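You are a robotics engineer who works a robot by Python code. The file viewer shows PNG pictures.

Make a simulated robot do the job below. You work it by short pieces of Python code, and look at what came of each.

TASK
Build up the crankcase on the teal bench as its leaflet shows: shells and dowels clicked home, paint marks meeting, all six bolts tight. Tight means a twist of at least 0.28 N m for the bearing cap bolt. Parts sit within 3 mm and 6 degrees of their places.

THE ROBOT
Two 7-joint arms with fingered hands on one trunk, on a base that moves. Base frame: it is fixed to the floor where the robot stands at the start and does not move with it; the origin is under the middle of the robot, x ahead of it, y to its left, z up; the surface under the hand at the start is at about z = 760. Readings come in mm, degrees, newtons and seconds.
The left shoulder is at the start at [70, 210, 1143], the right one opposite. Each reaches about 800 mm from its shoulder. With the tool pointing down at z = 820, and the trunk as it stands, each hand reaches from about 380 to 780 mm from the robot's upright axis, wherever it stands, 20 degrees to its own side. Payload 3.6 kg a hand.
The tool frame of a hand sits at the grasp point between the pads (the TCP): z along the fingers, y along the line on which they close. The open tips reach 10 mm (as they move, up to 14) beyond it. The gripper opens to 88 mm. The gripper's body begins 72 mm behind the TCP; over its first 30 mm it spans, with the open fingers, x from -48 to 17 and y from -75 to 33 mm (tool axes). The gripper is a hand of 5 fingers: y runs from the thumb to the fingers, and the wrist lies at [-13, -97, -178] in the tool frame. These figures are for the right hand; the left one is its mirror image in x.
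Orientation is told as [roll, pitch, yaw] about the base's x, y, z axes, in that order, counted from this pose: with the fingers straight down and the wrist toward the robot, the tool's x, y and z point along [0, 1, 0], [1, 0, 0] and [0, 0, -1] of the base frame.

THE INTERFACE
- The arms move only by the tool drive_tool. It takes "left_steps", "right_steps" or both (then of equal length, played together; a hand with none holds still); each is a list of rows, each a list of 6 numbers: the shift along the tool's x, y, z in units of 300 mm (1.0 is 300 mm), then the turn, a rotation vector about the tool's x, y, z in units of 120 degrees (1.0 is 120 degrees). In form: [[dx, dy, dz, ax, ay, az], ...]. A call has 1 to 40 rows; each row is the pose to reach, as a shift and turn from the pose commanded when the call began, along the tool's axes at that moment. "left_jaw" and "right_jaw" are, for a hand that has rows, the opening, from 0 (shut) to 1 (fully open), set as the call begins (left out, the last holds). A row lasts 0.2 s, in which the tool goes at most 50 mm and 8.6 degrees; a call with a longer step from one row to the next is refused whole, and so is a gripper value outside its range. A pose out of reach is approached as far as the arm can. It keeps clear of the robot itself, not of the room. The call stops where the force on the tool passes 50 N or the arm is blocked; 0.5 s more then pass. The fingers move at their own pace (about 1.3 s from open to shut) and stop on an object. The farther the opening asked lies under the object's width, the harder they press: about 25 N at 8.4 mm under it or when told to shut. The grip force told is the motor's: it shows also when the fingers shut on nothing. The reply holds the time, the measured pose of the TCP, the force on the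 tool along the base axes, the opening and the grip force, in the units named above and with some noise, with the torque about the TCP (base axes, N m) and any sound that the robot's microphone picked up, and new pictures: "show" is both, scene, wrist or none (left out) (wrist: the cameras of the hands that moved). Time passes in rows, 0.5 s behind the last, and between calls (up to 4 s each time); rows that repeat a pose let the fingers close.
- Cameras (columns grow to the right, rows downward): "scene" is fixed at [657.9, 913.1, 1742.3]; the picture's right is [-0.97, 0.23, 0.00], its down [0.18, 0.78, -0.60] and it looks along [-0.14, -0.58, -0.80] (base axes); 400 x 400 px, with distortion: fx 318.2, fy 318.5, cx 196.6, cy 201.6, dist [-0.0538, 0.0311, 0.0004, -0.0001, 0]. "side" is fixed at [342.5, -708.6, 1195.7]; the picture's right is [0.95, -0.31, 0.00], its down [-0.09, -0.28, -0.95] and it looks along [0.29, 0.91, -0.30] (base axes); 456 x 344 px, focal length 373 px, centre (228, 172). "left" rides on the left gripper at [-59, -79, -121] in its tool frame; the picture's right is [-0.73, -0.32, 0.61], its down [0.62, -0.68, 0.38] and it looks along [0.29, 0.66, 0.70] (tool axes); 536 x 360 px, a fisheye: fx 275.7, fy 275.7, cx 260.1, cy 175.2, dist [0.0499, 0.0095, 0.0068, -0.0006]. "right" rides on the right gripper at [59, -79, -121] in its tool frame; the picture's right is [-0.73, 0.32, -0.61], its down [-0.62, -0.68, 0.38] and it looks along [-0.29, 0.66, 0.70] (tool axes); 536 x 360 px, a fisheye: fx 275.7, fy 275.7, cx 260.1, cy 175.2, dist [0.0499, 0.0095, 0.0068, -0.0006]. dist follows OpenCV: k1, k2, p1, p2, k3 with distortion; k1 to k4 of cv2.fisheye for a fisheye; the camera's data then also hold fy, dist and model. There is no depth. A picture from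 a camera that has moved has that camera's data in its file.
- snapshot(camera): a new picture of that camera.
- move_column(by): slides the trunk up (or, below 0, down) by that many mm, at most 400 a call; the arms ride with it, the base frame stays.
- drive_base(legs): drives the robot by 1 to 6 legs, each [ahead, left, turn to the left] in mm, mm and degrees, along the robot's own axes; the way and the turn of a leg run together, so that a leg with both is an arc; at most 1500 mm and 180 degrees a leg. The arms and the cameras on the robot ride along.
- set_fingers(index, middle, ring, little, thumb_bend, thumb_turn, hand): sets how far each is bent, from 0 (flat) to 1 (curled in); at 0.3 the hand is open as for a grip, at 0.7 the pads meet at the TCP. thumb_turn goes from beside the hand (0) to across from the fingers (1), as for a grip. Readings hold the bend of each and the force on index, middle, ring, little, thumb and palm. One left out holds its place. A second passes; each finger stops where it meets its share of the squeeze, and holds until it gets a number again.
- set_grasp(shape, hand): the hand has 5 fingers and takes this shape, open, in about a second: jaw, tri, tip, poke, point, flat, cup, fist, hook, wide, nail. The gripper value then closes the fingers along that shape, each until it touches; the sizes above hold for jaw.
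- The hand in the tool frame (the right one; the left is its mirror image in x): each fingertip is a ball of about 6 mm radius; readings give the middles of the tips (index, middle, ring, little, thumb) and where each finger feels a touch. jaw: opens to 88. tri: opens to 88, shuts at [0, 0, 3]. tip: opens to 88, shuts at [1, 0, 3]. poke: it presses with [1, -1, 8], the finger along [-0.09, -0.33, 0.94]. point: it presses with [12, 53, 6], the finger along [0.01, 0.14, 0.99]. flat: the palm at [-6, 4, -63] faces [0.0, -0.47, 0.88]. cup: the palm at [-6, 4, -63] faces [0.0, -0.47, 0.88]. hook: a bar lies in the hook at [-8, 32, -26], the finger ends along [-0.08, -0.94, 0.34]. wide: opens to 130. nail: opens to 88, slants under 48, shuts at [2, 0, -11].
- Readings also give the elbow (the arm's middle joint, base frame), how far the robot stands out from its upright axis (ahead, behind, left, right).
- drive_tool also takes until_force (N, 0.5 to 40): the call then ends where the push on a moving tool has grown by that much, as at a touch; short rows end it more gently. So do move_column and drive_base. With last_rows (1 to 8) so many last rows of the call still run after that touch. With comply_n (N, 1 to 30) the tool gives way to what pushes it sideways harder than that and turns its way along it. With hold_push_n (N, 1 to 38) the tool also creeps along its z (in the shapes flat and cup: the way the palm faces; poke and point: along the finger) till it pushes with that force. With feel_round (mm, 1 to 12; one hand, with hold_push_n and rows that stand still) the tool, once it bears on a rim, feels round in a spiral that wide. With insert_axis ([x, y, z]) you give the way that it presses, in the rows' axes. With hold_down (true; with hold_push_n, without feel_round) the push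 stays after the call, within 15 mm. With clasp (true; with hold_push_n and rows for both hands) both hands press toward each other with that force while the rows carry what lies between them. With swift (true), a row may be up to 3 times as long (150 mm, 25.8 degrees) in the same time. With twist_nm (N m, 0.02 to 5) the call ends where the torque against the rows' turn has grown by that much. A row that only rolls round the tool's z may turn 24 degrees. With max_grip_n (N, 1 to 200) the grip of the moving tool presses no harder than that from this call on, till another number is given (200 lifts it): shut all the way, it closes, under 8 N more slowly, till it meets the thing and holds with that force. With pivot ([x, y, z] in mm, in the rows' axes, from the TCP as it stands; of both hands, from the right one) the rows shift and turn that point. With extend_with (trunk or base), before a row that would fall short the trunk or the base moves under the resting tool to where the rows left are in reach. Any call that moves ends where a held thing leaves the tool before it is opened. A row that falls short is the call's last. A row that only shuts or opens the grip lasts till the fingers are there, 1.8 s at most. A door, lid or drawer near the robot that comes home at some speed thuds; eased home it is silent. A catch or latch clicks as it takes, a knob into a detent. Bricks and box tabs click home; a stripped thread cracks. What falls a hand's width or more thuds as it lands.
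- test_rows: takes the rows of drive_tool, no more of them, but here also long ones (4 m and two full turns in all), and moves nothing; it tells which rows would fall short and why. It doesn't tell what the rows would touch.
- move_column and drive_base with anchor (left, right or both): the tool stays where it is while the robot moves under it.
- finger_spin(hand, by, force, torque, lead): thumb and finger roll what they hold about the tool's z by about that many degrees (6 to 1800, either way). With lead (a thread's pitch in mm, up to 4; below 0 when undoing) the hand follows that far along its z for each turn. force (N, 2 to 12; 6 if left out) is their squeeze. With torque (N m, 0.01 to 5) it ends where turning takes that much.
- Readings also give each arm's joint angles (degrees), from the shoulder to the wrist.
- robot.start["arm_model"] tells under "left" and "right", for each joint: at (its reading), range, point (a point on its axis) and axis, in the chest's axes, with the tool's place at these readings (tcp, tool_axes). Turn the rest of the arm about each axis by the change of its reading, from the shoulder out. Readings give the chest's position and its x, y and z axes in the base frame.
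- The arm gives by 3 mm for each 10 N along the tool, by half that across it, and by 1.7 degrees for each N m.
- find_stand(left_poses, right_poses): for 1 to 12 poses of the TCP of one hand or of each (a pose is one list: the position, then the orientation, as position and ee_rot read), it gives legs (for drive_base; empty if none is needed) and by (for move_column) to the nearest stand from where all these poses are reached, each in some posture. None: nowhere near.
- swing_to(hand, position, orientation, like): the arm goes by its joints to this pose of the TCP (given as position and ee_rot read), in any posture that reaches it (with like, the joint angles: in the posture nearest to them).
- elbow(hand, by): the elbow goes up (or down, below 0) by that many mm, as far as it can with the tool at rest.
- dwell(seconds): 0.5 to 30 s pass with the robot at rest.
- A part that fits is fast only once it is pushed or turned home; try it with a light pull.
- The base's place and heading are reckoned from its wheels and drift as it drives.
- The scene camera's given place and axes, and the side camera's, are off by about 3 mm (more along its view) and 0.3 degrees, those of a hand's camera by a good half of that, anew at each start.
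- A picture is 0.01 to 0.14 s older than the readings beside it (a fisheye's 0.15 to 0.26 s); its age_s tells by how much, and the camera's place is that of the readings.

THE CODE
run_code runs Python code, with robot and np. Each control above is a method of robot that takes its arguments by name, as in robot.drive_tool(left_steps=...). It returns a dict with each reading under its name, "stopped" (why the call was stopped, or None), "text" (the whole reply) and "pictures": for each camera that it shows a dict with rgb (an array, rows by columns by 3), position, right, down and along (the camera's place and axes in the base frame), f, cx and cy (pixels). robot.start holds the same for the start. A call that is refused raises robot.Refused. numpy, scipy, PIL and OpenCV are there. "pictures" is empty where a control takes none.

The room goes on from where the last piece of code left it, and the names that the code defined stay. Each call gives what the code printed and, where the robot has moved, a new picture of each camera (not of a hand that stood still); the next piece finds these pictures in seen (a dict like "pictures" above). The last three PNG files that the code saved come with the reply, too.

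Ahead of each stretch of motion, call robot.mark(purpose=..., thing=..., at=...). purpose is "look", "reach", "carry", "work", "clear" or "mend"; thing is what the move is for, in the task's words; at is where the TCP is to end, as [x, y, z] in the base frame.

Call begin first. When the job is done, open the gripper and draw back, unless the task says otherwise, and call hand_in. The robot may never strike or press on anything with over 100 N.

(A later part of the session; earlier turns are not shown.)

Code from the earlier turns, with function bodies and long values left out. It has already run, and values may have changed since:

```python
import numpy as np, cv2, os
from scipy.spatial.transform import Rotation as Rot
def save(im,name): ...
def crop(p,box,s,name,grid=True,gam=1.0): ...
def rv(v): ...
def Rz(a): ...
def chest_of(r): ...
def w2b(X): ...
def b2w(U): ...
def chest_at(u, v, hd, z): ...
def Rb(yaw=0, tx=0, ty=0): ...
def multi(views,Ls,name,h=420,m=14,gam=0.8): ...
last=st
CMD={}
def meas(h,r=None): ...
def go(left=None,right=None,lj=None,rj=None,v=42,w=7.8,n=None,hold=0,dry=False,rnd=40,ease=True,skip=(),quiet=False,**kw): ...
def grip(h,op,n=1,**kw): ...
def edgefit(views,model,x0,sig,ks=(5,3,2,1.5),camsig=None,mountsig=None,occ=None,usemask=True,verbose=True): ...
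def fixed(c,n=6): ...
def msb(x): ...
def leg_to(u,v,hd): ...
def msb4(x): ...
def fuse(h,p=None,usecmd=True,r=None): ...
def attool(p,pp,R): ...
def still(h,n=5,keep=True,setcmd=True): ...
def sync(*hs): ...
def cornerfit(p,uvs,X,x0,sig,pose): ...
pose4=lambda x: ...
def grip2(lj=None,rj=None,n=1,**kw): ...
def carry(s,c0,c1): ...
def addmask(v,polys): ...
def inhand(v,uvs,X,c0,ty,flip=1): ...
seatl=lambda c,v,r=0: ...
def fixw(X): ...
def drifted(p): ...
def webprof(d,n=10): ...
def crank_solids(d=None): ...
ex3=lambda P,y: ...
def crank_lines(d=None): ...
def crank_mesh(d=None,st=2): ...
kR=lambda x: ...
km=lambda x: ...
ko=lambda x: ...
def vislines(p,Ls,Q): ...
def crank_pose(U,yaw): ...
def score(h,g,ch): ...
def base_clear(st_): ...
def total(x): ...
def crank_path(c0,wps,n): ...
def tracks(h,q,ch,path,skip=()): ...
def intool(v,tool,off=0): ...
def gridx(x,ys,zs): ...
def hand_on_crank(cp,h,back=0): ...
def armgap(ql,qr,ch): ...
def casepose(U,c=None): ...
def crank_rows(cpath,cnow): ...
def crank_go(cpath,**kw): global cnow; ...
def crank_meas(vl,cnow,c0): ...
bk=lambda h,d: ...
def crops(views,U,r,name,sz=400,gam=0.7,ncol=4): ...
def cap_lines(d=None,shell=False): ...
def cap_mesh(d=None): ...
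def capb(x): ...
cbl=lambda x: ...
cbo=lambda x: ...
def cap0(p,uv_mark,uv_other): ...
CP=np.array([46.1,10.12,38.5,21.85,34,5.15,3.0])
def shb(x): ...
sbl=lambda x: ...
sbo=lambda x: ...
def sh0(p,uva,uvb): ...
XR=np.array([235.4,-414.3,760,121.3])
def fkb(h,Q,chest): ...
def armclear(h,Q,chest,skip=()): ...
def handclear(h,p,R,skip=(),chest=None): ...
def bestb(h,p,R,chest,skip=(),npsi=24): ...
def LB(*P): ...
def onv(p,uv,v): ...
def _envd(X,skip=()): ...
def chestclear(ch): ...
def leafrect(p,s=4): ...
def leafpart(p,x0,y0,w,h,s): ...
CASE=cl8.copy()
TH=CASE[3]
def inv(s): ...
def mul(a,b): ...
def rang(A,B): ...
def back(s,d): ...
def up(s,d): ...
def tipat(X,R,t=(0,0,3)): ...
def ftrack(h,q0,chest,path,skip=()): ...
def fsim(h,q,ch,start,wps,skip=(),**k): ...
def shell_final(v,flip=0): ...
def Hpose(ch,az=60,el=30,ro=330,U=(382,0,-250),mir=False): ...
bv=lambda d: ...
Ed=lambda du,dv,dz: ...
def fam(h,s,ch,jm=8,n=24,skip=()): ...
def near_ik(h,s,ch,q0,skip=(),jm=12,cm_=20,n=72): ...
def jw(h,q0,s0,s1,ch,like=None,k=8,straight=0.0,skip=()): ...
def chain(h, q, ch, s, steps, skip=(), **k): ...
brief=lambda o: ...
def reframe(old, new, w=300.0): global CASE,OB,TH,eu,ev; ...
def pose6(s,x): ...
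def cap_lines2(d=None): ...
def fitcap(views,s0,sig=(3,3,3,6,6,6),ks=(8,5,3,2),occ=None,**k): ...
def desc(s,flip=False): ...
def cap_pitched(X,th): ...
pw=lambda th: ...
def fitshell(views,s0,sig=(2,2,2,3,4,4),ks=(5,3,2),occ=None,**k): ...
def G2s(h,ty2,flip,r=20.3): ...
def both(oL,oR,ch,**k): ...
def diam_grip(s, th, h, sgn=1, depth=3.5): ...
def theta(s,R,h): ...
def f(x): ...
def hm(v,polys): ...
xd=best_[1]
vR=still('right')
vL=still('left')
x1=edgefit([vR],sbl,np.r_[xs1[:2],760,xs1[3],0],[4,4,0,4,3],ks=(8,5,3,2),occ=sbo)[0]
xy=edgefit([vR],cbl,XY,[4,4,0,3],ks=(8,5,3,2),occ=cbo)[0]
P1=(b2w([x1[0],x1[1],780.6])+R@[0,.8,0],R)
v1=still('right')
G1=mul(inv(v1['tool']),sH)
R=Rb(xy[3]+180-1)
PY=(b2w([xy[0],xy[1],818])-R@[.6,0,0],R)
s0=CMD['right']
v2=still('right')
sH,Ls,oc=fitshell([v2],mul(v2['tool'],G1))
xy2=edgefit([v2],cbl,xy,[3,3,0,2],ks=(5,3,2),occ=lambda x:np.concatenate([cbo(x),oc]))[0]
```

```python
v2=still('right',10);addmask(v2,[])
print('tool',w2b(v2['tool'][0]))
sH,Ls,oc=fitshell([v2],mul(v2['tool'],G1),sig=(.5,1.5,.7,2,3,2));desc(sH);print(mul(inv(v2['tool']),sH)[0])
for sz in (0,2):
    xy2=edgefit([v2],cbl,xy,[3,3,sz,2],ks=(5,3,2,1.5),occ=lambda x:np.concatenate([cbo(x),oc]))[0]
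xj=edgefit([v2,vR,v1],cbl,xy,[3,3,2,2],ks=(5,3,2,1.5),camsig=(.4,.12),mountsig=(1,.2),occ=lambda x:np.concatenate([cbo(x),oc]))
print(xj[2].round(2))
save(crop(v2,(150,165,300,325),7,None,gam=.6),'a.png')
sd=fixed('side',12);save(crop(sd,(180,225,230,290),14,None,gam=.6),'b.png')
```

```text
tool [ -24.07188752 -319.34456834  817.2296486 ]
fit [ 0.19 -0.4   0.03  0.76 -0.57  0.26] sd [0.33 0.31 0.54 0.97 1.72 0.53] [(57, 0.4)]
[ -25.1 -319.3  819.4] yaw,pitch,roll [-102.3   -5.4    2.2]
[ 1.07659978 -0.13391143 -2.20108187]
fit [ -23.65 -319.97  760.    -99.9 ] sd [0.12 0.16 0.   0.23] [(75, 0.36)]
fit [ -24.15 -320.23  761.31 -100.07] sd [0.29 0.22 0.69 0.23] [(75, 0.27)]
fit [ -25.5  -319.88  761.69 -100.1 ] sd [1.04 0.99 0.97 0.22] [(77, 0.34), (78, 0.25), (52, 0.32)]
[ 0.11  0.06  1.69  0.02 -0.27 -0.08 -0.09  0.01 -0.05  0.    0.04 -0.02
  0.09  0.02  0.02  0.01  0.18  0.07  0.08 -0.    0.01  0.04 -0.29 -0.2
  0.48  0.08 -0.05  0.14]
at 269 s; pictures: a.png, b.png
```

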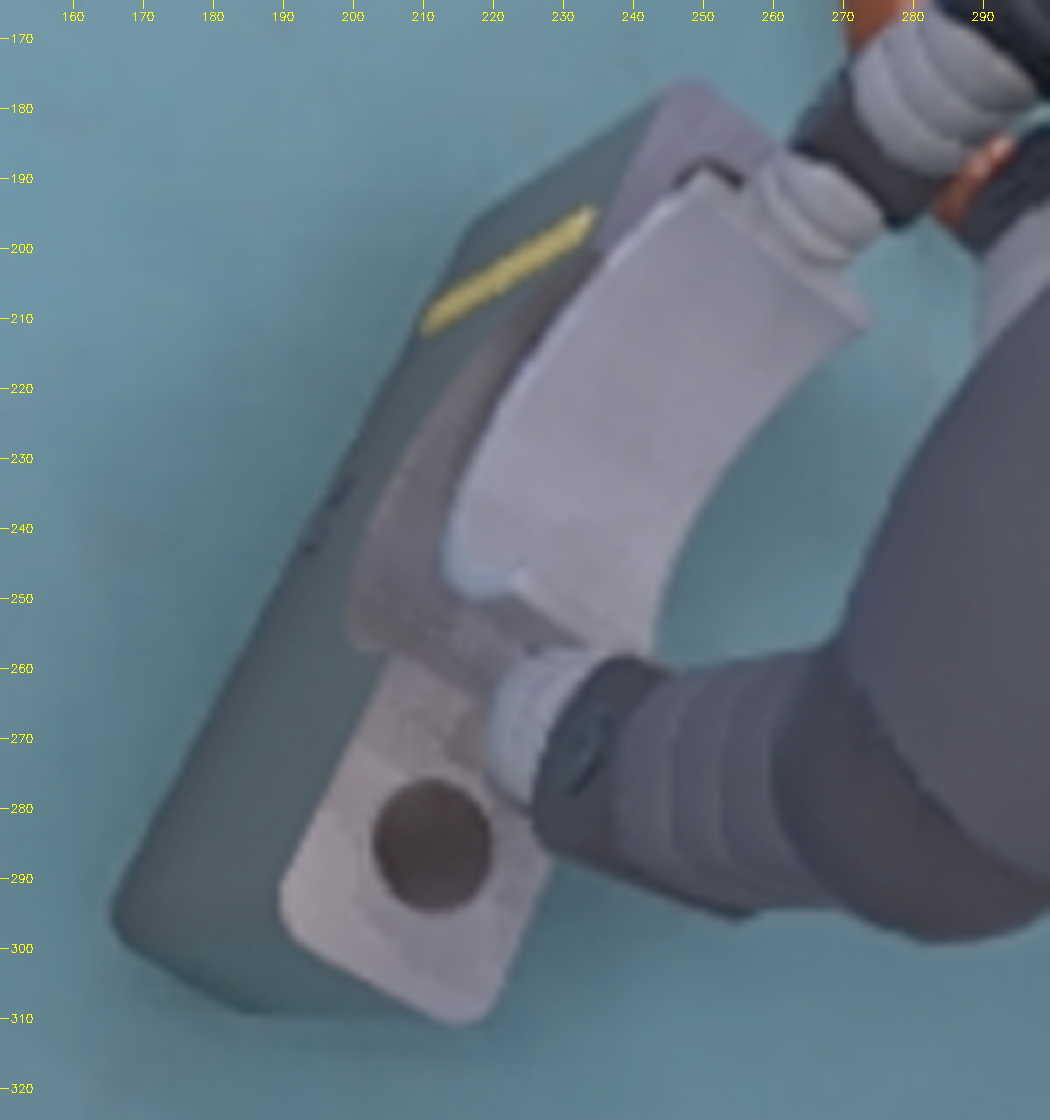

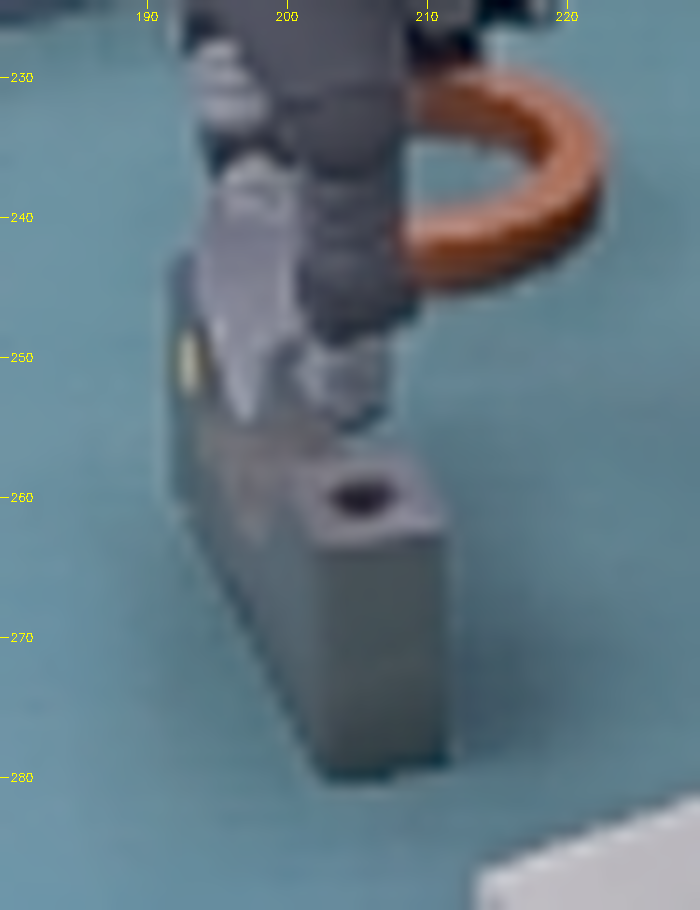

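```python
s0=CMD['right'];T=(s0[0]+bv([.8,-.8,0]),Rz(1.3)@s0[1]);T[0][2]=809.5
r=go(right=[T],v=5,until_force=3)
r=grip('right',0.54)
v3=still('right');addmask(v3,[])
capS=capb(np.r_[xy2]);S0=(capS[0],Rz(TH+xy2[3]))
sH,Ls,oc=fitshell([v3],S0,sig=(.5,2,.7,2,8,2));desc(sH)
xy3=edgefit([v3],cbl,xy2,[3,3,1,2],ks=(5,3,2,1.5),occ=lambda x:np.concatenate([cbo(x),oc]))[0]
save(crop(v3,(150,165,310,325),6,None,gam=.6),'a.png');multi([v3],Ls+cbl(xy3),'b.png',h=500)
```

```text
t 270.5 stopped: None
right pos [503.8 -26.5 810.1] bench [ -23.7 -321.7  810.1] rot [-0.2, 0.2, 92.5] F [-1.0, -0.5, 0.3] T [0.0, 0.01, -0.01] w 36.7 gf 8.1 ff [7.2, 0.0, 0.0, 0.1, 7.2, 0.1] 
   q [15.3, 62.8, -82.3, 89.4, 125.3, -17.1, -108.5] clear 51.0 block
   right_touch : [[-0.4, 21.1, 2.4], None, None, None, [0.3, -20.1, 2.1]]
   right joints allow a turn about the tool's z of : [180.0, -210.0]
t 272.1 stopped: None
right pos [503.3 -24.8 809. ] bench [ -23.9 -320.   809. ] rot [-0.2, 0.2, 92.5] F [0.5, -0.5, -0.1] T [0.0, -0.01, -0.02] w 48.0 gf 0.1 ff [0.1, 0.0, 0.1, 0.0, 0.0, 0.0] 
   q [15.4, 62.7, -82.4, 89.4, 125.2, -17.1, -108.3] clear 51.0 block
   tips [[0.8, 30.4, 3.4], [-5.9, -2.6, -40.8], [-21.1, -6.7, -48.2], [-31.4, -7.1, -54.3], [0.0, -30.5, 2.6]] bend [0.47, 0.93, 0.96, 0.98, 0.49, 1.0]
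   left_mean force : [0.03, 0.04, -0.03]
   right_mean force : [-0.01, 0.0, -0.04]
   right joints allow a turn about the tool's z of : [180.0, -210.0]
fit [ 0.76 -0.72 -0.41  1.91  2.7  -0.36] sd [0.3  0.31 0.55 0.88 1.16 0.56] [(73, 0.39)]
[ -25.  -320.9  799.4] yaw,pitch,roll [-100.4    2.7    1.9]
fit [ -24.54 -320.18  761.35 -100.25] sd [0.32 0.23 0.81 0.24] [(60, 0.39)]
at 273 s; pictures: scene, right, side, a.png, b.png
```

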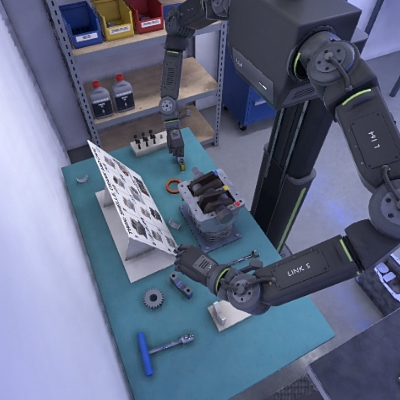

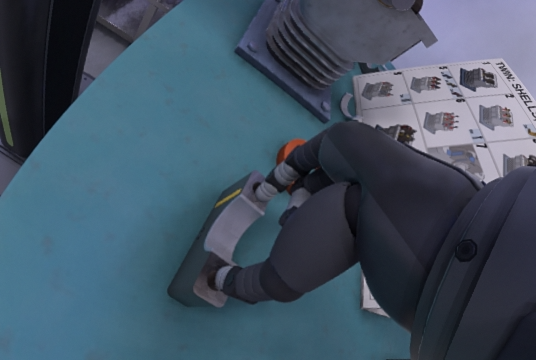

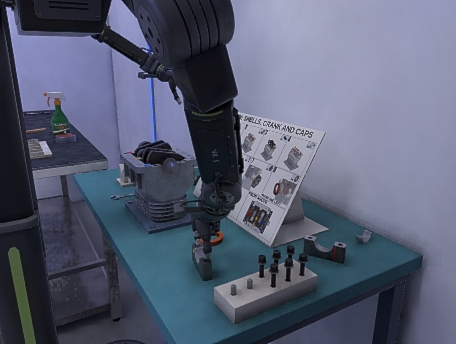

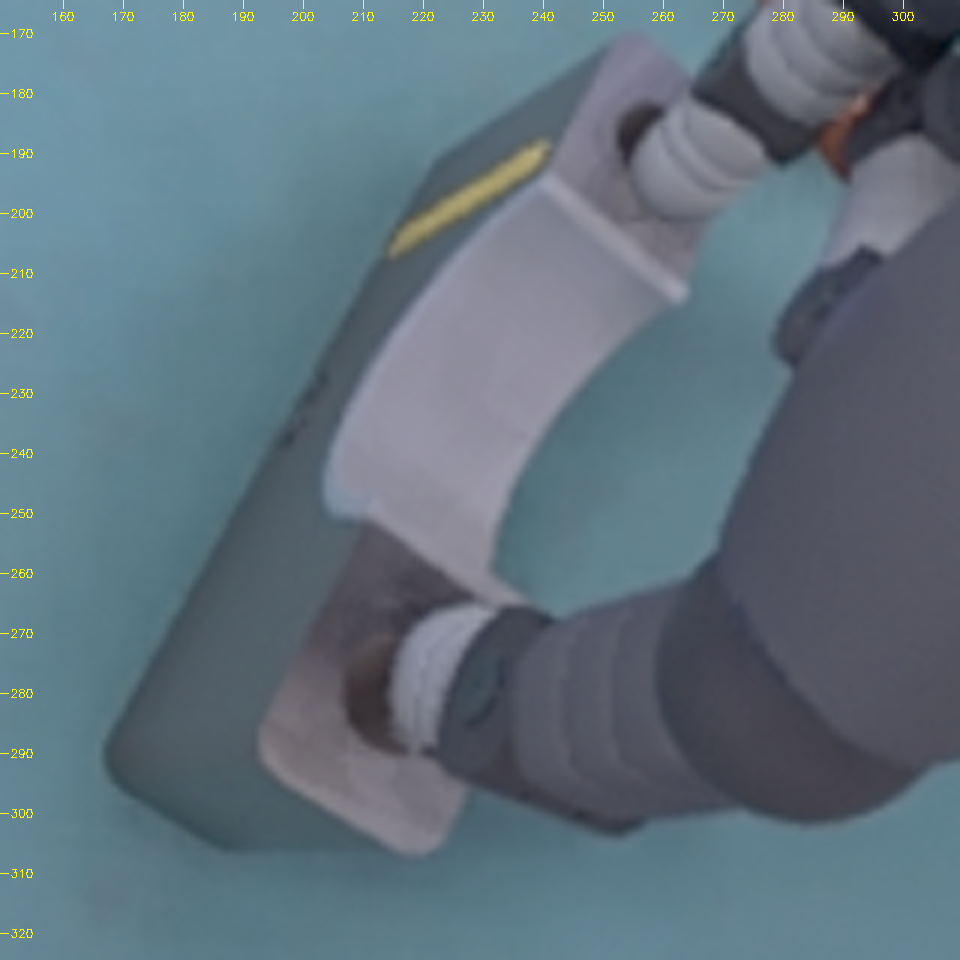

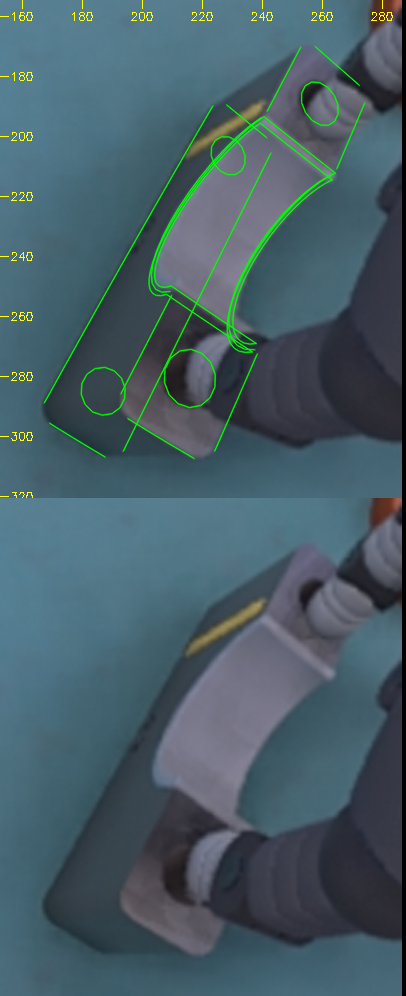

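```python
s0=CMD['right']
robot.mark(purpose='work',thing='silver shell',at=[float(a) for a in up(s0,-18)[0]])
r=go(right=[up(s0,3)],rj=0.0,v=3,hold=2,max_grip_n=5)
r=go(right=[up(s0,-24)],v=4,until_force=8,ease=False)
print(r.get('heard'))
v4=still('right');save(crop(v4,(150,150,320,325),6,None,gam=.6),'a.png')
```

```text
t 275.5 stopped: None
right pos [501.7 -25.7 813.8] bench [ -25.6 -320.5  813.8] rot [-0.2, 0.2, 92.5] F [0.2, 0.1, 0.3] T [0.0, -0.01, -0.01] w 0.6 gf 0.0 ff [0.0, 0.0, 0.1, 0.1, 0.1, 0.1] 
   q [15.7, 63.3, -82.7, 90.2, 124.7, -16.9, -107.6] clear 53.0 block
   left_mean force : [0.19, 0.1, -0.06]
   right_mean force : [0.11, 0.28, 0.28]
   right joints allow a turn about the tool's z of : [180.0, -210.0]
t 277.5 stopped: stopped in row 7 (right hand): the force on the tool changed by as much as was asked; the commanded pose now lies on the row's line, as far along as the tool got
right pos [504.1 -26.  792.1] bench [ -23.3 -321.3  792.1] rot [-0.2, 0.2, 92.5] F [0.4, 0.7, 1.9] T [0.01, 0.01, 0.01] w 0.0 gf 4.8 ff [0.1, 0.0, 0.1, 0.0, 0.1, 0.0] 
   q [12.4, 59.6, -78.8, 84.5, 126.4, -18.9, -111.7] clear 36.0 block
   right joints allow a turn about the tool's z of : [180.0, -210.0]
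   heard : snap
   stopped in row 7 (right hand) : the force on the tool changed by as much as was asked; the commanded pose now lies on the row's line, as far along as the tool got
snap
at 278 s; pictures: scene, right, side, a.png
```

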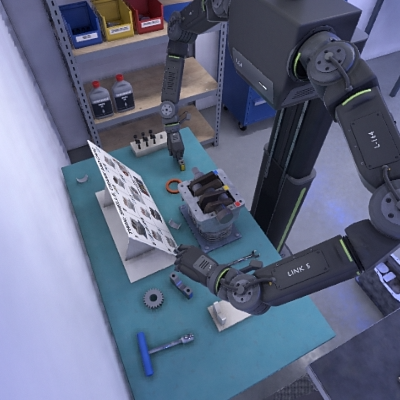

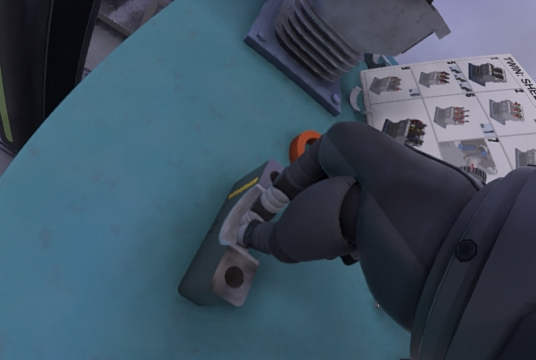

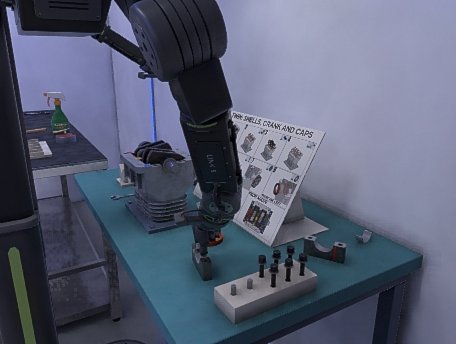

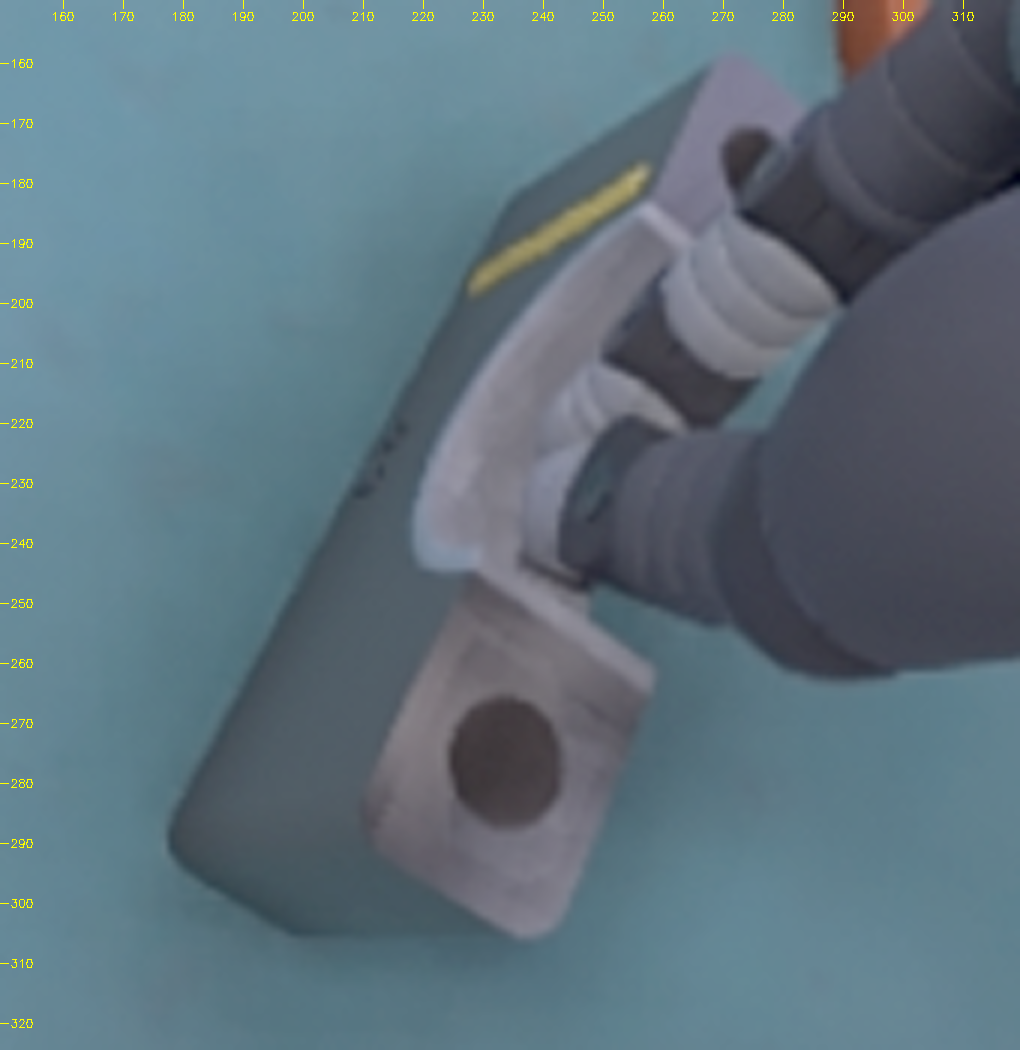

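```python
XY=np.r_[xy3[:2],760,xy3[3]]
ch=chest_of(last);qL=np.array(last['left_joint angles']);qR=np.array(last['right_joint angles'])
hm(vL,[]);
xr=edgefit([vR],cbl,XR,[5,5,0,4],ks=(8,5,3,2),occ=cbo)[0]
xb=edgefit([vL],cbl,np.r_[197,184,760,-73],[8,8,0,6],ks=(8,5,3,2),occ=cbo)[0]
xdl=edgefit([vL],sbl,np.r_[xd[:4],0],[6,6,0,10,0],ks=(6,4,2),occ=sbo)[0]
sc=drifted(fixed('scene',10));sd=drifted(fixed('side',10))
xdr=edgefit([vR,v1,v2,v4],sbl,np.r_[xd[:4],0],[6,6,0,10,0],ks=(6,4,2),occ=sbo)[0]
xds=edgefit([sc,sd],sbl,np.r_[xd[:4],0],[6,6,0,10,0],ks=(4,2),occ=sbo)[0]
xda=edgefit([vL,vR,v1,v2,v4,sc,sd],sbl,np.r_[xd[:4],0],[6,6,0,10,0],ks=(4,2),occ=sbo,camsig=(1,.2))[0]
multi([vL,vR,v2,sc,sd],sbl(xda),'a.png',h=250,m=8);multi([vL],cbl(xb),'b.png',h=300);multi([vR],cbl(xr),'c.png',h=300)
```

```text
fit [ 241.57 -412.45  760.    121.36] sd [0.23 0.19 0.   0.37] [(97, 0.34)]
fit [200.69 186.69 760.   -71.3 ] sd [0.15 0.24 0.   0.26] [(109, 0.19)]
fit [122.53 -38.28 760.   -54.6    0.  ] sd [0.27 0.46 0.   1.1  0.  ] [(92, 0.36)]
fit [121.22 -37.55 760.   -56.54   0.  ] sd [0.22 0.31 0.   0.74 0.  ] [(93, 0.51), (33, 0.71), (89, 0.4), (94, 0.34)]
fit [118.09 -39.82 760.   -53.68   0.  ] sd [0.4  0.52 0.   1.72 0.  ] [(95, 0.25), (94, 0.53)]
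fit [120.98 -37.63 760.   -55.14   0.  ] sd [0.92 1.34 0.   0.59 0.  ] [(92, 0.36), (94, 0.29), (28, 0.61), (89, 0.36), (95, 0.37), (95, 0.25), (95, 0.67)]
at 278 s; pictures: a.png, b.png, c.png
```

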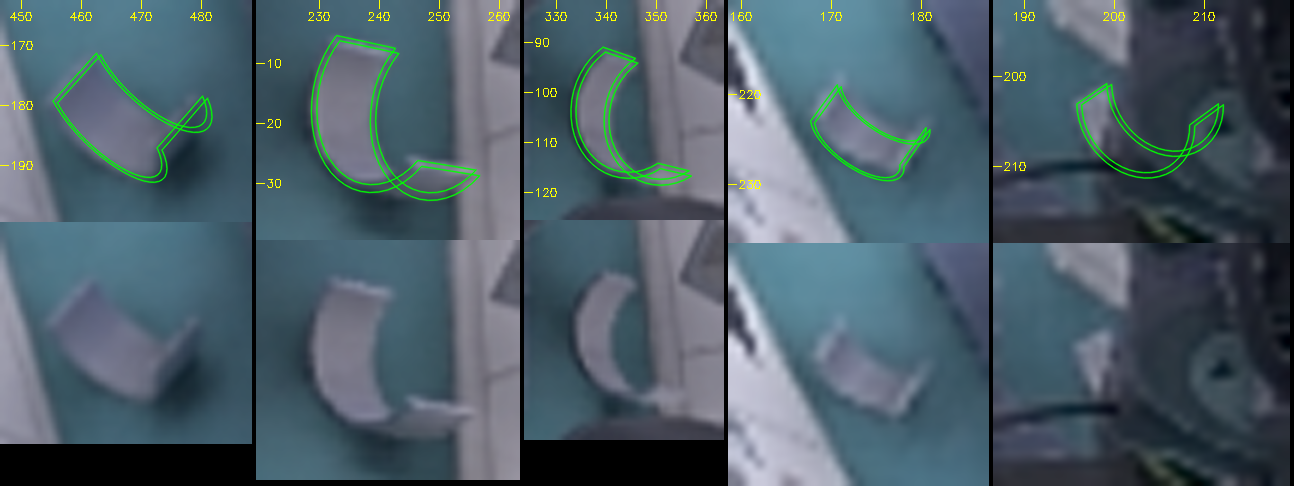

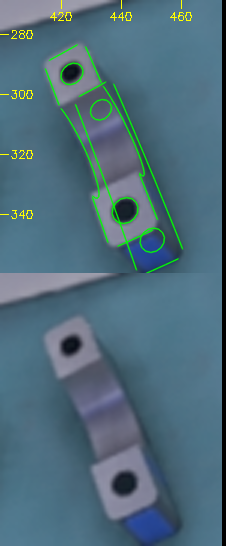

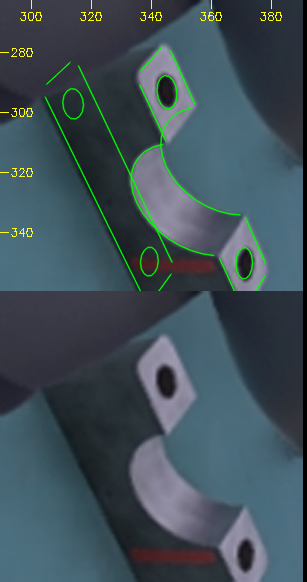

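```python
new={'Y':np.r_[-24.8,-320.1,760,-100.1],'R':np.r_[240.5,-412.5,760,121.4],'B':xb.copy(),'D':np.r_[121.6,-38,760,-55.3]}
Wd={k:(b2w(v[:3]),TH+v[3]) for k,v in new.items()}
reframe([[-27.2,-320.5],[94.4,-349.7],[235.4,-414.3],[118.3,-39.6]],[[-24.8,-320.1],[98.2,-347.8],[240.5,-412.5],[121.7,-38]])
PT={k:np.r_[w2b(p),a-TH] for k,(p,a) in Wd.items()}
for k in PT: print(k,PT[k].round(1))
XY,XR,XB,XD=PT['Y'],PT['R'],PT['B'],PT['D']
print('stand',w2b(ch[0]))
P2=(b2w([371.5,-407.3,780.6]),Rb(9.6))
for z in (1400,1300,1250,1200,1160,1100):
    c=(np.r_[ch[0][:2],z],ch[1]);out=[]
    for tx in (0,-10,-20):
        out.append(bestb('right',*tipat(b2w([371.5,-407.3,778]),Rb(9.6,tx),(0,0,2.7)),c)[:3])
    print(z,out,[bestb('right',b2w([*XR[:2],792]),Rb(y),c) for y in (XR[3],XR[3]-180)])
```

```text
frame shift [2.95 1.15 0.15] [ 1.4  0.7  0.1 -0.5 -1.1 -0.  -0.3 -0.1  0.5]
Y [ -28.6 -321.2  760.  -100.2]
R [ 236.5 -414.3  760.   121.3]
B [198.2 185.  760.  -71.4]
D [118.5 -39.5 760.  -55.4]
stand [-257.60563763  -51.63103835 1399.2       ]
1400 [(-99, 0, 0), (-99, 0, 0), (-99, 0, 0)] [(-99, 0, 0, None), (np.float64(15.5), 29, 30, array([ 17.,  13., -12.,  48., -23., -51.,  82.]))]
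1300 [(-99, 0, 0), (np.float64(14.7), 62, 14), (np.float64(17.2), 51, 16)] [(-99, 0, 0, None), (np.float64(15.4), 29, 18, array([ 11.,  -2.,  17.,  79., -32., -63.,  50.]))]
1250 [(np.float64(26.0), 54, 30), (np.float64(26.0), 57, 38), (np.float64(26.0), 52, 40)] [(-99, 0, 0, None), (np.float64(13.9), 29, 13, array([  70.,   50., -115.,   89.,   35.,  -68.,  127.]))]
1200 [(np.float64(26.0), 62, 29), (np.float64(26.0), 67, 29), (np.float64(26.0), 59, 51)] [(np.float64(0.9), 101, 0, array([  79.,   36., -137.,   37.,  160.,  -81., -142.])), (np.float64(9.7), 29, 9, array([  78.,   54., -117.,   97.,   39.,  -72.,  125.]))]
1160 [(np.float64(26.0), 62, 27), (np.float64(26.0), 67, 26), (np.float64(26.0), 63, 26)] [(np.float64(2.3), 101, 2, array([  88.,   40., -140.,   47.,  -21.,   79.,   41.])), (np.float64(6.8), 30, 6, array([  86.,   57., -120.,  103.,   43.,  -75.,  124.]))]
1100 [(np.float64(26.0), 62, 46), (np.float64(26.0), 67, 46), (np.float64(26.0), 52, 47)] [(np.float64(1.2), 101, 1, array([ 100.,   43., -145.,   57.,  -22.,   80.,   45.])), (np.float64(6.5), 30, 6, array([ -60.,  140.,   20.,  109., -120.,   58.,  -44.]))]
at 278 s; pictures: none, as the robot has not moved
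```

```python
def G(U,yaw,ty=0,tx=0): return tipat(b2w(U),Rb(yaw,tx,ty),(0,0,2.7))
def sc_(h,U,yaws,tys,c,skip=()):
    o=[]
    for y in yaws:
        for ty in tys:
            g=G(U,y,ty);b=bestb(h,*g,c,skip);hc=handclear(h,*g,skip)[0]
            o.append((round(float(min(b[0],hc*1.5+3)),1),round(y),ty,round(float(hc)),b[1],b[2],None if b[3] is None else b[3].astype(int).tolist()))
    return sorted(o,key=lambda a:-a[0])
for z in (1400,1300,1200,1100):
    c=(np.r_[ch[0][:2],z],ch[1]);print('trunk',z)
    print('  s2',sc_('right',[371.5,-407.3,778],[9.6],(-20,-10,0,10,20),c)[0])
    for y in (121.3,-58.7):
        print('  red',sc_('right',[*XR[:2],790],[y],(-20,-10,0,10,20),c)[0])
    print('  drop',sc_('right',[*XD[:2],778],[124.6],(-10,-5,0,5,10),c)[0])
    for y in (108.6,-71.4): print('  blue',sc_('right',[*XB[:2],790],[y],(-30,-20,-10,0,10,20,30),c)[0])
```

```text
trunk 1400
  s2 (-99.0, 10, -20, 0, 0, 0, None)
  red (-99.0, 121, -20, 55, 0, 0, None)
  red (19.7, -59, 20, 11, 68, 33, [7, 10, 5, 56, -22, -30, 78])
  drop (8.0, 125, 0, 7, 15, 8, [29, -15, 1, 21, 20, -70, -126])
  blue (-99.0, 109, -30, 8, 0, 0, None)
  blue (-99.0, -71, -30, 45, 0, 0, None)
trunk 1300
  s2 (16.2, 10, -10, 27, 31, 17, [47, 27, -63, 29, 61, -22, -9])
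  red (-99.0, 121, -20, 55, 0, 0, None)
  red (19.7, -59, 20, 11, 68, 30, [0, 10, 9, 86, -12, -51, 64])
  drop (8.0, 125, 0, 7, 15, 30, [63, 13, -117, 68, -56, 41, 86])
  blue (4.7, 109, -30, 8, 16, 4, [47, -19, -95, 32, 89, -19, -84])
  blue (-99.0, -71, -30, 45, 0, 0, None)
trunk 1200
  s2 (26.0, 10, 0, 35, 62, 29, [76, 43, -118, 56, 100, -17, 4])
  red (14.9, 121, -20, 55, 115, 14, [78, 51, -125, 54, -22, 67, 25])
  red (19.7, -59, 20, 11, 69, 22, [78, 62, -123, 105, 19, -59, 147])
  drop (8.2, 125, 0, 7, 15, 29, [77, 19, -118, 88, -60, 41, 101])
  blue (11.7, 109, -30, 8, 23, 11, [73, -12, -119, 64, 67, -15, -22])
  blue (-99.0, -71, -30, 45, 0, 0, None)
trunk 1100
  s2 (26.0, 10, 0, 35, 62, 46, [80, 54, -101, 72, 81, -34, 15])
  red (12.6, 121, -20, 55, 111, 12, [100, 58, -135, 70, -25, 68, 34])
  red (11.8, -59, 20, 11, 69, 11, [104, 68, -136, 117, 32, -63, 139])
  drop (8.4, 125, 0, 7, 16, 30, [91, 23, -117, 100, -56, 44, 109])
  blue (11.7, 109, -30, 8, 22, 18, [79, -5, -104, 78, 65, -30, -23])
  blue (-99.0, -71, -30, 45, 0, 0, None)
at 278 s; pictures: none, as the robot has not moved
```

```python
for nm,U,y in (('s2',[371.5,-407.3,778],9.6),('red',[*XR[:2],789],-58.7),('red',[*XR[:2],789],121.3),('drop',[*XD[:2],778],124.6),('blue',[*XB[:2],789],108.6)):
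    print(nm,y,[(ty,round(handclear('right',*G(U,y,ty))[0]),handclear('right',*G(U,y,ty))[1]) for ty in (-30,-20,-10,0,10,20,30)])
```

```text
s2 9.6 [(-30, -29, 'leaf'), (-20, 0, 'leaf'), (-10, 27, 'leaf'), (0, 35, 'leaf'), (10, 34, 'wall'), (20, 33, 'wall'), (30, 26, 'bench')]
red -58.7 [(-30, -48, 'leaf'), (-20, -23, 'leaf'), (-10, -2, 'leaf'), (0, -18, 'leaf'), (10, -12, 'leaf'), (20, 11, 'leaf'), (30, 3, 'block')]
red 121.3 [(-30, 45, 'block'), (-20, 54, 'bench'), (-10, 56, 'leaf'), (0, 56, 'leaf'), (10, 51, 'bench'), (20, 44, 'bench'), (30, 25, 'wall')]
drop 124.6 [(-30, -18, 'case'), (-20, -10, 'case'), (-10, -2, 'case'), (0, 7, 'case'), (10, -10, 'leaf'), (20, -36, 'leaf'), (30, -44, 'leaf')]
blue 108.6 [(-30, 8, 'case'), (-20, 5, 'leaf'), (-10, -6, 'leaf'), (0, -29, 'leaf'), (10, -44, 'leaf'), (20, -16, 'leaf'), (30, -8, 'leaf')]
at 278 s; pictures: none, as the robot has not moved
```

```python
import itertools,time
t0=time.time()
TG={'drop':('right',G([*XD[:2],778],124.6,0)),'red':('right',G([*XR[:2],789],121.3,0)),'s2':('right',G([371.5,-407.3,778],9.6,-15)),'blue':('right',G([*XB[:2],789],108.6,-22)),'blueL':('left',G([*XB[:2],789],-71.4,0))}
rows_=[]
for u,v,hd,z in itertools.product((-257,-190,-130),(-350,-250,-150,-52,50,150),(0,20,40),(1400,1300,1200)):
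    if base_clear((u,v,hd))<15: continue
    c=chest_at(u,v,hd,z)
    if chestclear(c)<30: continue
    rows_.append(((u,v,hd,z),{k:bestb(h,*g,c)[0] for k,(h,g) in TG.items()}))
print(time.time()-t0,len(rows_))
for ks in (('drop','red','s2'),('red','s2'),('blue',),('blue','drop'),('blue','drop','blueL'),('drop','red','s2','blueL')):
    print(ks)
    for s_,d in sorted(rows_,key=lambda r:-min(r[1][k] for k in ks)-.05*sum(r[1][k] for k in ks))[:5]: print('   ',s_,{k:float(v) for k,v in d.items()})
```

```text
1.4374723434448242 114
('drop', 'red', 's2')
    (-257, -150, 40, 1200) {'drop': 8.2, 'red': 26.0, 's2': 8.2, 'blue': 12.4, 'blueL': -99.0}
    (-257, -250, 40, 1400) {'drop': 8.2, 'red': 26.0, 's2': 8.1, 'blue': -99.0, 'blueL': -99.0}
    (-257, -250, 40, 1200) {'drop': 8.2, 'red': 26.0, 's2': 8.1, 'blue': 12.4, 'blueL': -99.0}
    (-190, -250, 40, 1400) {'drop': 8.2, 'red': 26.0, 's2': 8.1, 'blue': -99.0, 'blueL': -99.0}
    (-257, -350, 40, 1300) {'drop': 8.1, 'red': 26.0, 's2': 8.1, 'blue': -99.0, 'blueL': -99.0}
('red', 's2')
    (-190, -350, 0, 1300) {'drop': -99.0, 'red': 26.0, 's2': 8.4, 'blue': -99.0, 'blueL': -99.0}
    (-190, -250, 0, 1300) {'drop': 7.2, 'red': 26.0, 's2': 8.4, 'blue': -99.0, 'blueL': 26.0}
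    (-130, -350, 0, 1400) {'drop': -99.0, 'red': 26.0, 's2': 8.4, 'blue': -99.0, 'blueL': -99.0}
    (-130, -250, 0, 1400) {'drop': -99.0, 'red': 26.0, 's2': 8.4, 'blue': -99.0, 'blueL': 22.1}
    (-130, -150, 0, 1400) {'drop': 7.9, 'red': 26.0, 's2': 8.4, 'blue': -99.0, 'blueL': 26.0}
('blue',)
    (-257, -250, 40, 1200) {'drop': 8.2, 'red': 26.0, 's2': 8.1, 'blue': 12.4, 'blueL': -99.0}
    (-257, -150, 40, 1200) {'drop': 8.2, 'red': 26.0, 's2': 8.2, 'blue': 12.4, 'blueL': -99.0}
    (-190, -250, 40, 1200) {'drop': 7.2, 'red': 26.0, 's2': 7.9, 'blue': 12.4, 'blueL': -99.0}
    (-257, -52, 20, 1200) {'drop': 8.2, 'red': 8.3, 's2': 8.3, 'blue': 12.3, 'blueL': 26.0}
    (-257, -52, 40, 1200) {'drop': 8.2, 'red': 14.3, 's2': 8.2, 'blue': 12.3, 'blueL': 19.4}
('blue', 'drop')
    (-257, 150, 0, 1200) {'drop': 8.4, 'red': -99.0, 's2': -99.0, 'blue': 12.3, 'blueL': 26.0}
    (-257, 50, 0, 1200) {'drop': 8.3, 'red': -99.0, 's2': 8.5, 'blue': 12.3, 'blueL': 26.0}
    (-257, 50, 20, 1200) {'drop': 8.3, 'red': -99.0, 's2': 8.3, 'blue': 12.3, 'blueL': 26.0}
    (-190, 150, 0, 1200) {'drop': 8.3, 'red': -99.0, 's2': 7.5, 'blue': 12.3, 'blueL': 26.0}
    (-257, -250, 40, 1200) {'drop': 8.2, 'red': 26.0, 's2': 8.1, 'blue': 12.4, 'blueL': -99.0}
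('blue', 'drop', 'blueL')
    (-257, 150, 0, 1200) {'drop': 8.4, 'red': -99.0, 's2': -99.0, 'blue': 12.3, 'blueL': 26.0}
    (-257, 50, 0, 1200) {'drop': 8.3, 'red': -99.0, 's2': 8.5, 'blue': 12.3, 'blueL': 26.0}
    (-257, 50, 20, 1200) {'drop': 8.3, 'red': -99.0, 's2': 8.3, 'blue': 12.3, 'blueL': 26.0}
    (-190, 150, 0, 1200) {'drop': 8.3, 'red': -99.0, 's2': 7.5, 'blue': 12.3, 'blueL': 26.0}
    (-257, -52, 20, 1200) {'drop': 8.2, 'red': 8.3, 's2': 8.3, 'blue': 12.3, 'blueL': 26.0}
('drop', 'red', 's2', 'blueL')
    (-190, -150, 20, 1200) {'drop': 8.1, 'red': 24.6, 's2': 8.2, 'blue': 12.2, 'blueL': 26.0}
    (-190, -250, 20, 1200) {'drop': 8.1, 'red': 26.0, 's2': 8.0, 'blue': -99.0, 'blueL': 26.0}
    (-130, -150, 0, 1200) {'drop': 8.0, 'red': 25.2, 's2': 8.2, 'blue': -99.0, 'blueL': 26.0}
    (-190, -52, 40, 1300) {'drop': 8.1, 'red': 22.8, 's2': 8.1, 'blue': 12.1, 'blueL': 26.0}
    (-190, -52, 40, 1200) {'drop': 8.0, 'red': 24.4, 's2': 8.1, 'blue': 9.9, 'blueL': 26.0}
at 278 s; pictures: none, as the robot has not moved
```

```python
def capF(v): return (b2w([0,v,CASE[2]]),Rz(TH))
def capG1(h,sgn,t=48,hg=16.5):
    # grip across the length, as a tool pose in the cap's frame (z toward the back); t: lean toward the camera side
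    y=sgn*np.array([1.,0,0]);z=np.array([0,0,1.]);R=np.c_[np.cross(y,z),y,z]@rv([0,t if h=='left' else -t,0])
    return tipat([0,0,CP[2]-hg],R,(2 if h=='left' else -2,0,2.3))
def capG2(h,t=0,d=6,flip=False):
    F=capF(0);return mul(inv(F),tipat(F[0]+[0,0,CP[2]-d],Rb((90 if h=='right' else -90)+180*flip,0,t),(0,0,2.8)))
TG={'drop':('right',G([*XD[:2],778],124.6,0),(1200,1300)),'red':('right',G([*XR[:2],789],121.3,0),(1200,1300)),'s2':('right',G([371.5,-407.3,778],9.6,-15),(1200,1300)),'blue':('right',G([*XB[:2],789],108.6,-22),(1200,)),
 'pR':('right',mul(capb(XR),capG1('right',1)),(1200,1300,1400)),'pY+':('right',mul(capb(XY),capG1('right',1)),(1300,1400)),'pY-':('right',mul(capb(XY),capG1('right',-1)),(1300,1400)),'pB':('left',mul(capb(XB),capG1('left',1)),(1300,1400)),
 'fR':('left',mul(capF(75),capG2('left')),(1400,)),'fY':('left',mul(capF(0),capG2('left')),(1400,)),'fB':('right',mul(capF(-75),capG2('right')),(1400,))}
for k,(h,g,_) in TG.items(): print(k,handclear(h,*g,skip=('crk','crk2') if k[0]=='f' else ()))
rows_=[]
for u,v,hd in itertools.product((-290,-257,-220,-190),(-250,-200,-150,-100,-52),(0,10,20,30)):
    if base_clear((u,v,hd))<15: continue
    rows_.append(((u,v,hd),{k:max((float(bestb(h,*g,chest_at(u,v,hd,z))[0]),z) for z in zs) for k,(h,g,zs) in TG.items()}))
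f=lambda d:min([min(d[k][0],12 if k in('drop','s2') else 99)+(6 if k in ('drop','s2') else 3 if k=='blue' else 0) for k in d if k[:2]!='pY']+[max(d['pY+'][0],d['pY-'][0])])+.02*sum(max(x[0],0) for x in d.values())
for s_,d in sorted(rows_,key=lambda r:-f(r[1]))[:8]: print(s_,d)
```

```text
drop (np.float64(6.647327236754222), 'case')
red (np.float64(56.135021779193835), 'leaf')
s2 (np.float64(14.845720883448436), 'leaf')
blue (np.float64(5.973113789559854), 'leaf')
pR (np.float64(25.529607942645356), 'block')
pY+ (np.float64(29.73954631261803), 'leaf')
pY- (np.float64(29.972281966230526), 'bench')
pB (np.float64(29.972281966230526), 'bench')
fR (np.float64(55.572661450932856), 'case')
fY (np.float64(55.572661450932856), 'case')
fB (np.float64(55.572661450932856), 'case')
(-257, -200, 30) {'drop': (8.2, 1200), 'red': (26.0, 1300), 's2': (8.2, 1300), 'blue': (12.3, 1200), 'pR': (24.8, 1300), 'pY+': (11.9, 1300), 'pY-': (26.0, 1400), 'pB': (26.0, 1300), 'fR': (26.0, 1400), 'fY': (26.0, 1400), 'fB': (20.4, 1400)}
(-257, -150, 30) {'drop': (8.2, 1200), 'red': (23.9, 1300), 's2': (8.2, 1300), 'blue': (12.3, 1200), 'pR': (24.7, 1300), 'pY+': (14.5, 1400), 'pY-': (26.0, 1400), 'pB': (26.0, 1300), 'fR': (26.0, 1400), 'fY': (26.0, 1400), 'fB': (14.9, 1400)}
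(-220, -200, 30) {'drop': (8.1, 1200), 'red': (26.0, 1300), 's2': (8.2, 1300), 'blue': (12.3, 1200), 'pR': (24.7, 1300), 'pY+': (15.0, 1300), 'pY-': (24.0, 1400), 'pB': (26.0, 1300), 'fR': (26.0, 1400), 'fY': (26.0, 1400), 'fB': (18.1, 1400)}
(-257, -150, 20) {'drop': (8.2, 1200), 'red': (22.8, 1300), 's2': (8.3, 1300), 'blue': (12.2, 1200), 'pR': (24.9, 1300), 'pY+': (8.9, 1400), 'pY-': (26.0, 1400), 'pB': (26.0, 1300), 'fR': (26.0, 1400), 'fY': (26.0, 1400), 'fB': (20.0, 1400)}
(-220, -150, 20) {'drop': (8.2, 1200), 'red': (25.0, 1300), 's2': (8.3, 1300), 'blue': (12.2, 1200), 'pR': (24.9, 1300), 'pY+': (8.9, 1400), 'pY-': (26.0, 1400), 'pB': (26.0, 1300), 'fR': (26.0, 1400), 'fY': (26.0, 1400), 'fB': (17.0, 1400)}
(-290, -150, 30) {'drop': (8.2, 1200), 'red': (19.4, 1300), 's2': (8.3, 1200), 'blue': (12.3, 1200), 'pR': (24.7, 1200), 'pY+': (11.7, 1400), 'pY-': (26.0, 1400), 'pB': (26.0, 1300), 'fR': (26.0, 1400), 'fY': (26.0, 1400), 'fB': (17.8, 1400)}
(-290, -200, 30) {'drop': (8.2, 1200), 'red': (23.1, 1300), 's2': (8.3, 1200), 'blue': (12.3, 1200), 'pR': (24.8, 1300), 'pY+': (8.9, 1300), 'pY-': (26.0, 1400), 'pB': (17.5, 1300), 'fR': (26.0, 1400), 'fY': (26.0, 1400), 'fB': (23.2, 1400)}
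(-290, -150, 20) {'drop': (8.2, 1200), 'red': (14.2, 1300), 's2': (8.3, 1300), 'blue': (12.1, 1200), 'pR': (24.9, 1300), 'pY+': (8.7, 1400), 'pY-': (26.0, 1400), 'pB': (26.0, 1300), 'fR': (26.0, 1400), 'fY': (26.0, 1400), 'fB': (23.5, 1400)}
at 278 s; pictures: none, as the robot has not moved
```

```python
N=(-245,-180,25);cN=chest_at(*N,1200);cN4=chest_at(*N,1400);print(base_clear(N),chestclear(cN),leg_to(*N))
ch=chest_of(last);qL=np.array(last['left_joint angles']);qR=np.array(last['right_joint angles'])
Lc=carry(CMD['left'],ch,cN);print(w2b(Lc[0]),handclear('left',*Lc),armclear('left',qL[None],cN))
S2=G([371.5,-407.3,778],9.6,-15);H2=G([365,-420,890],12,-8)
pre=carry(H2,cN,ch);print(w2b(pre[0]))
s0=CMD['right']
o1=chain('right',qR,ch,s0,[up(s0,60),('j',pre)]);print(brief(o1))
o2=chain('right',o1['q'],cN,H2,[up(S2,40),S2]);print(brief(o2))
BL=G([*XB[:2],789],108.6,-22)
for via in ([150,-300,1020],[110,-250,1010]):
  o3=chain('right',o2['q'],cN,S2,[up(S2,60),G([310,-430,980],25,-10),('j',G(via,60,-15)),('j',G([110,60,1020],95,-20)),G([175,175,930],108.6,-22),up(BL,40),BL]);print(brief(o3),min(armgap(qL,q,cN) for q in o3['Q']))
fam('right',BL,cN);
DR=G([*XD[:2],778],124.6,0);print();fam('right',DR,cN);print();fam('right',G([*XR[:2],789],121.3,0),cN);print();fam('right',S2,cN);
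```

```text
118.71125785367883 99.0770476623599 [-13.739406540337763, -127.68944522851575, 25.08914963671192]
[ 39.54954048 284.8295772  862.08511944] (np.float64(41.75021177310429), 'post2') [102.51350852]
[ 192.55157466 -527.49770917 1091.3412955 ]
{'q': [61, 88, -85, 109, 43, -46, 54], 'jm': 35.0, 'c': 91.0, 'hc': 52.0, 'err': 0.6, 'n': 16.0}
{'q': [52, 73, -91, 97, 22, -48, 72], 'jm': 31.0, 'c': 14.0, 'hc': 9.0, 'err': 0.7, 'n': 5.0}
Traceback (most recent call last):
  File "code187", line 11, in <module>
    o3=chain('right',o2['q'],cN,S2,[up(S2,60),G([310,-430,980],25,-10),('j',G(via,60,-15)),('j',G([110,60,1020],95,-20)),G([175,175,930],108.6,-22),up(BL,40),BL]);print(brief(o3),min(armgap(qL,q,cN) for q in o3['Q']))
  File "code129", line 21, in chain
    if isinstance(st_[0],str): w=jw(h,q,s,st_[1],ch,st_[2] if len(st_)>2 else None,straight=st_[3] if len(st_)>3 else 0,skip=skip)
                                 ~~^^^^^^^^^^^^^^^^^^^^^^^^^^^^^^^^^^^^^^^^^^^^^^^^^^^^^^^^^^^^^^^^^^^^^^^^^^^^^^^^^^^^^^^^^^^^^^^
  File "code129", line 10, in jw
    t=np.linspace(0,1,k+1);p,R,_=fkb(h,q0+(q1-q0)*t[:,None],ch)
                                           ~~^~~
TypeError: unsupported operand type(s) for -: 'NoneType' and 'float'
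at 278 s; pictures: none, as the robot has not moved
```

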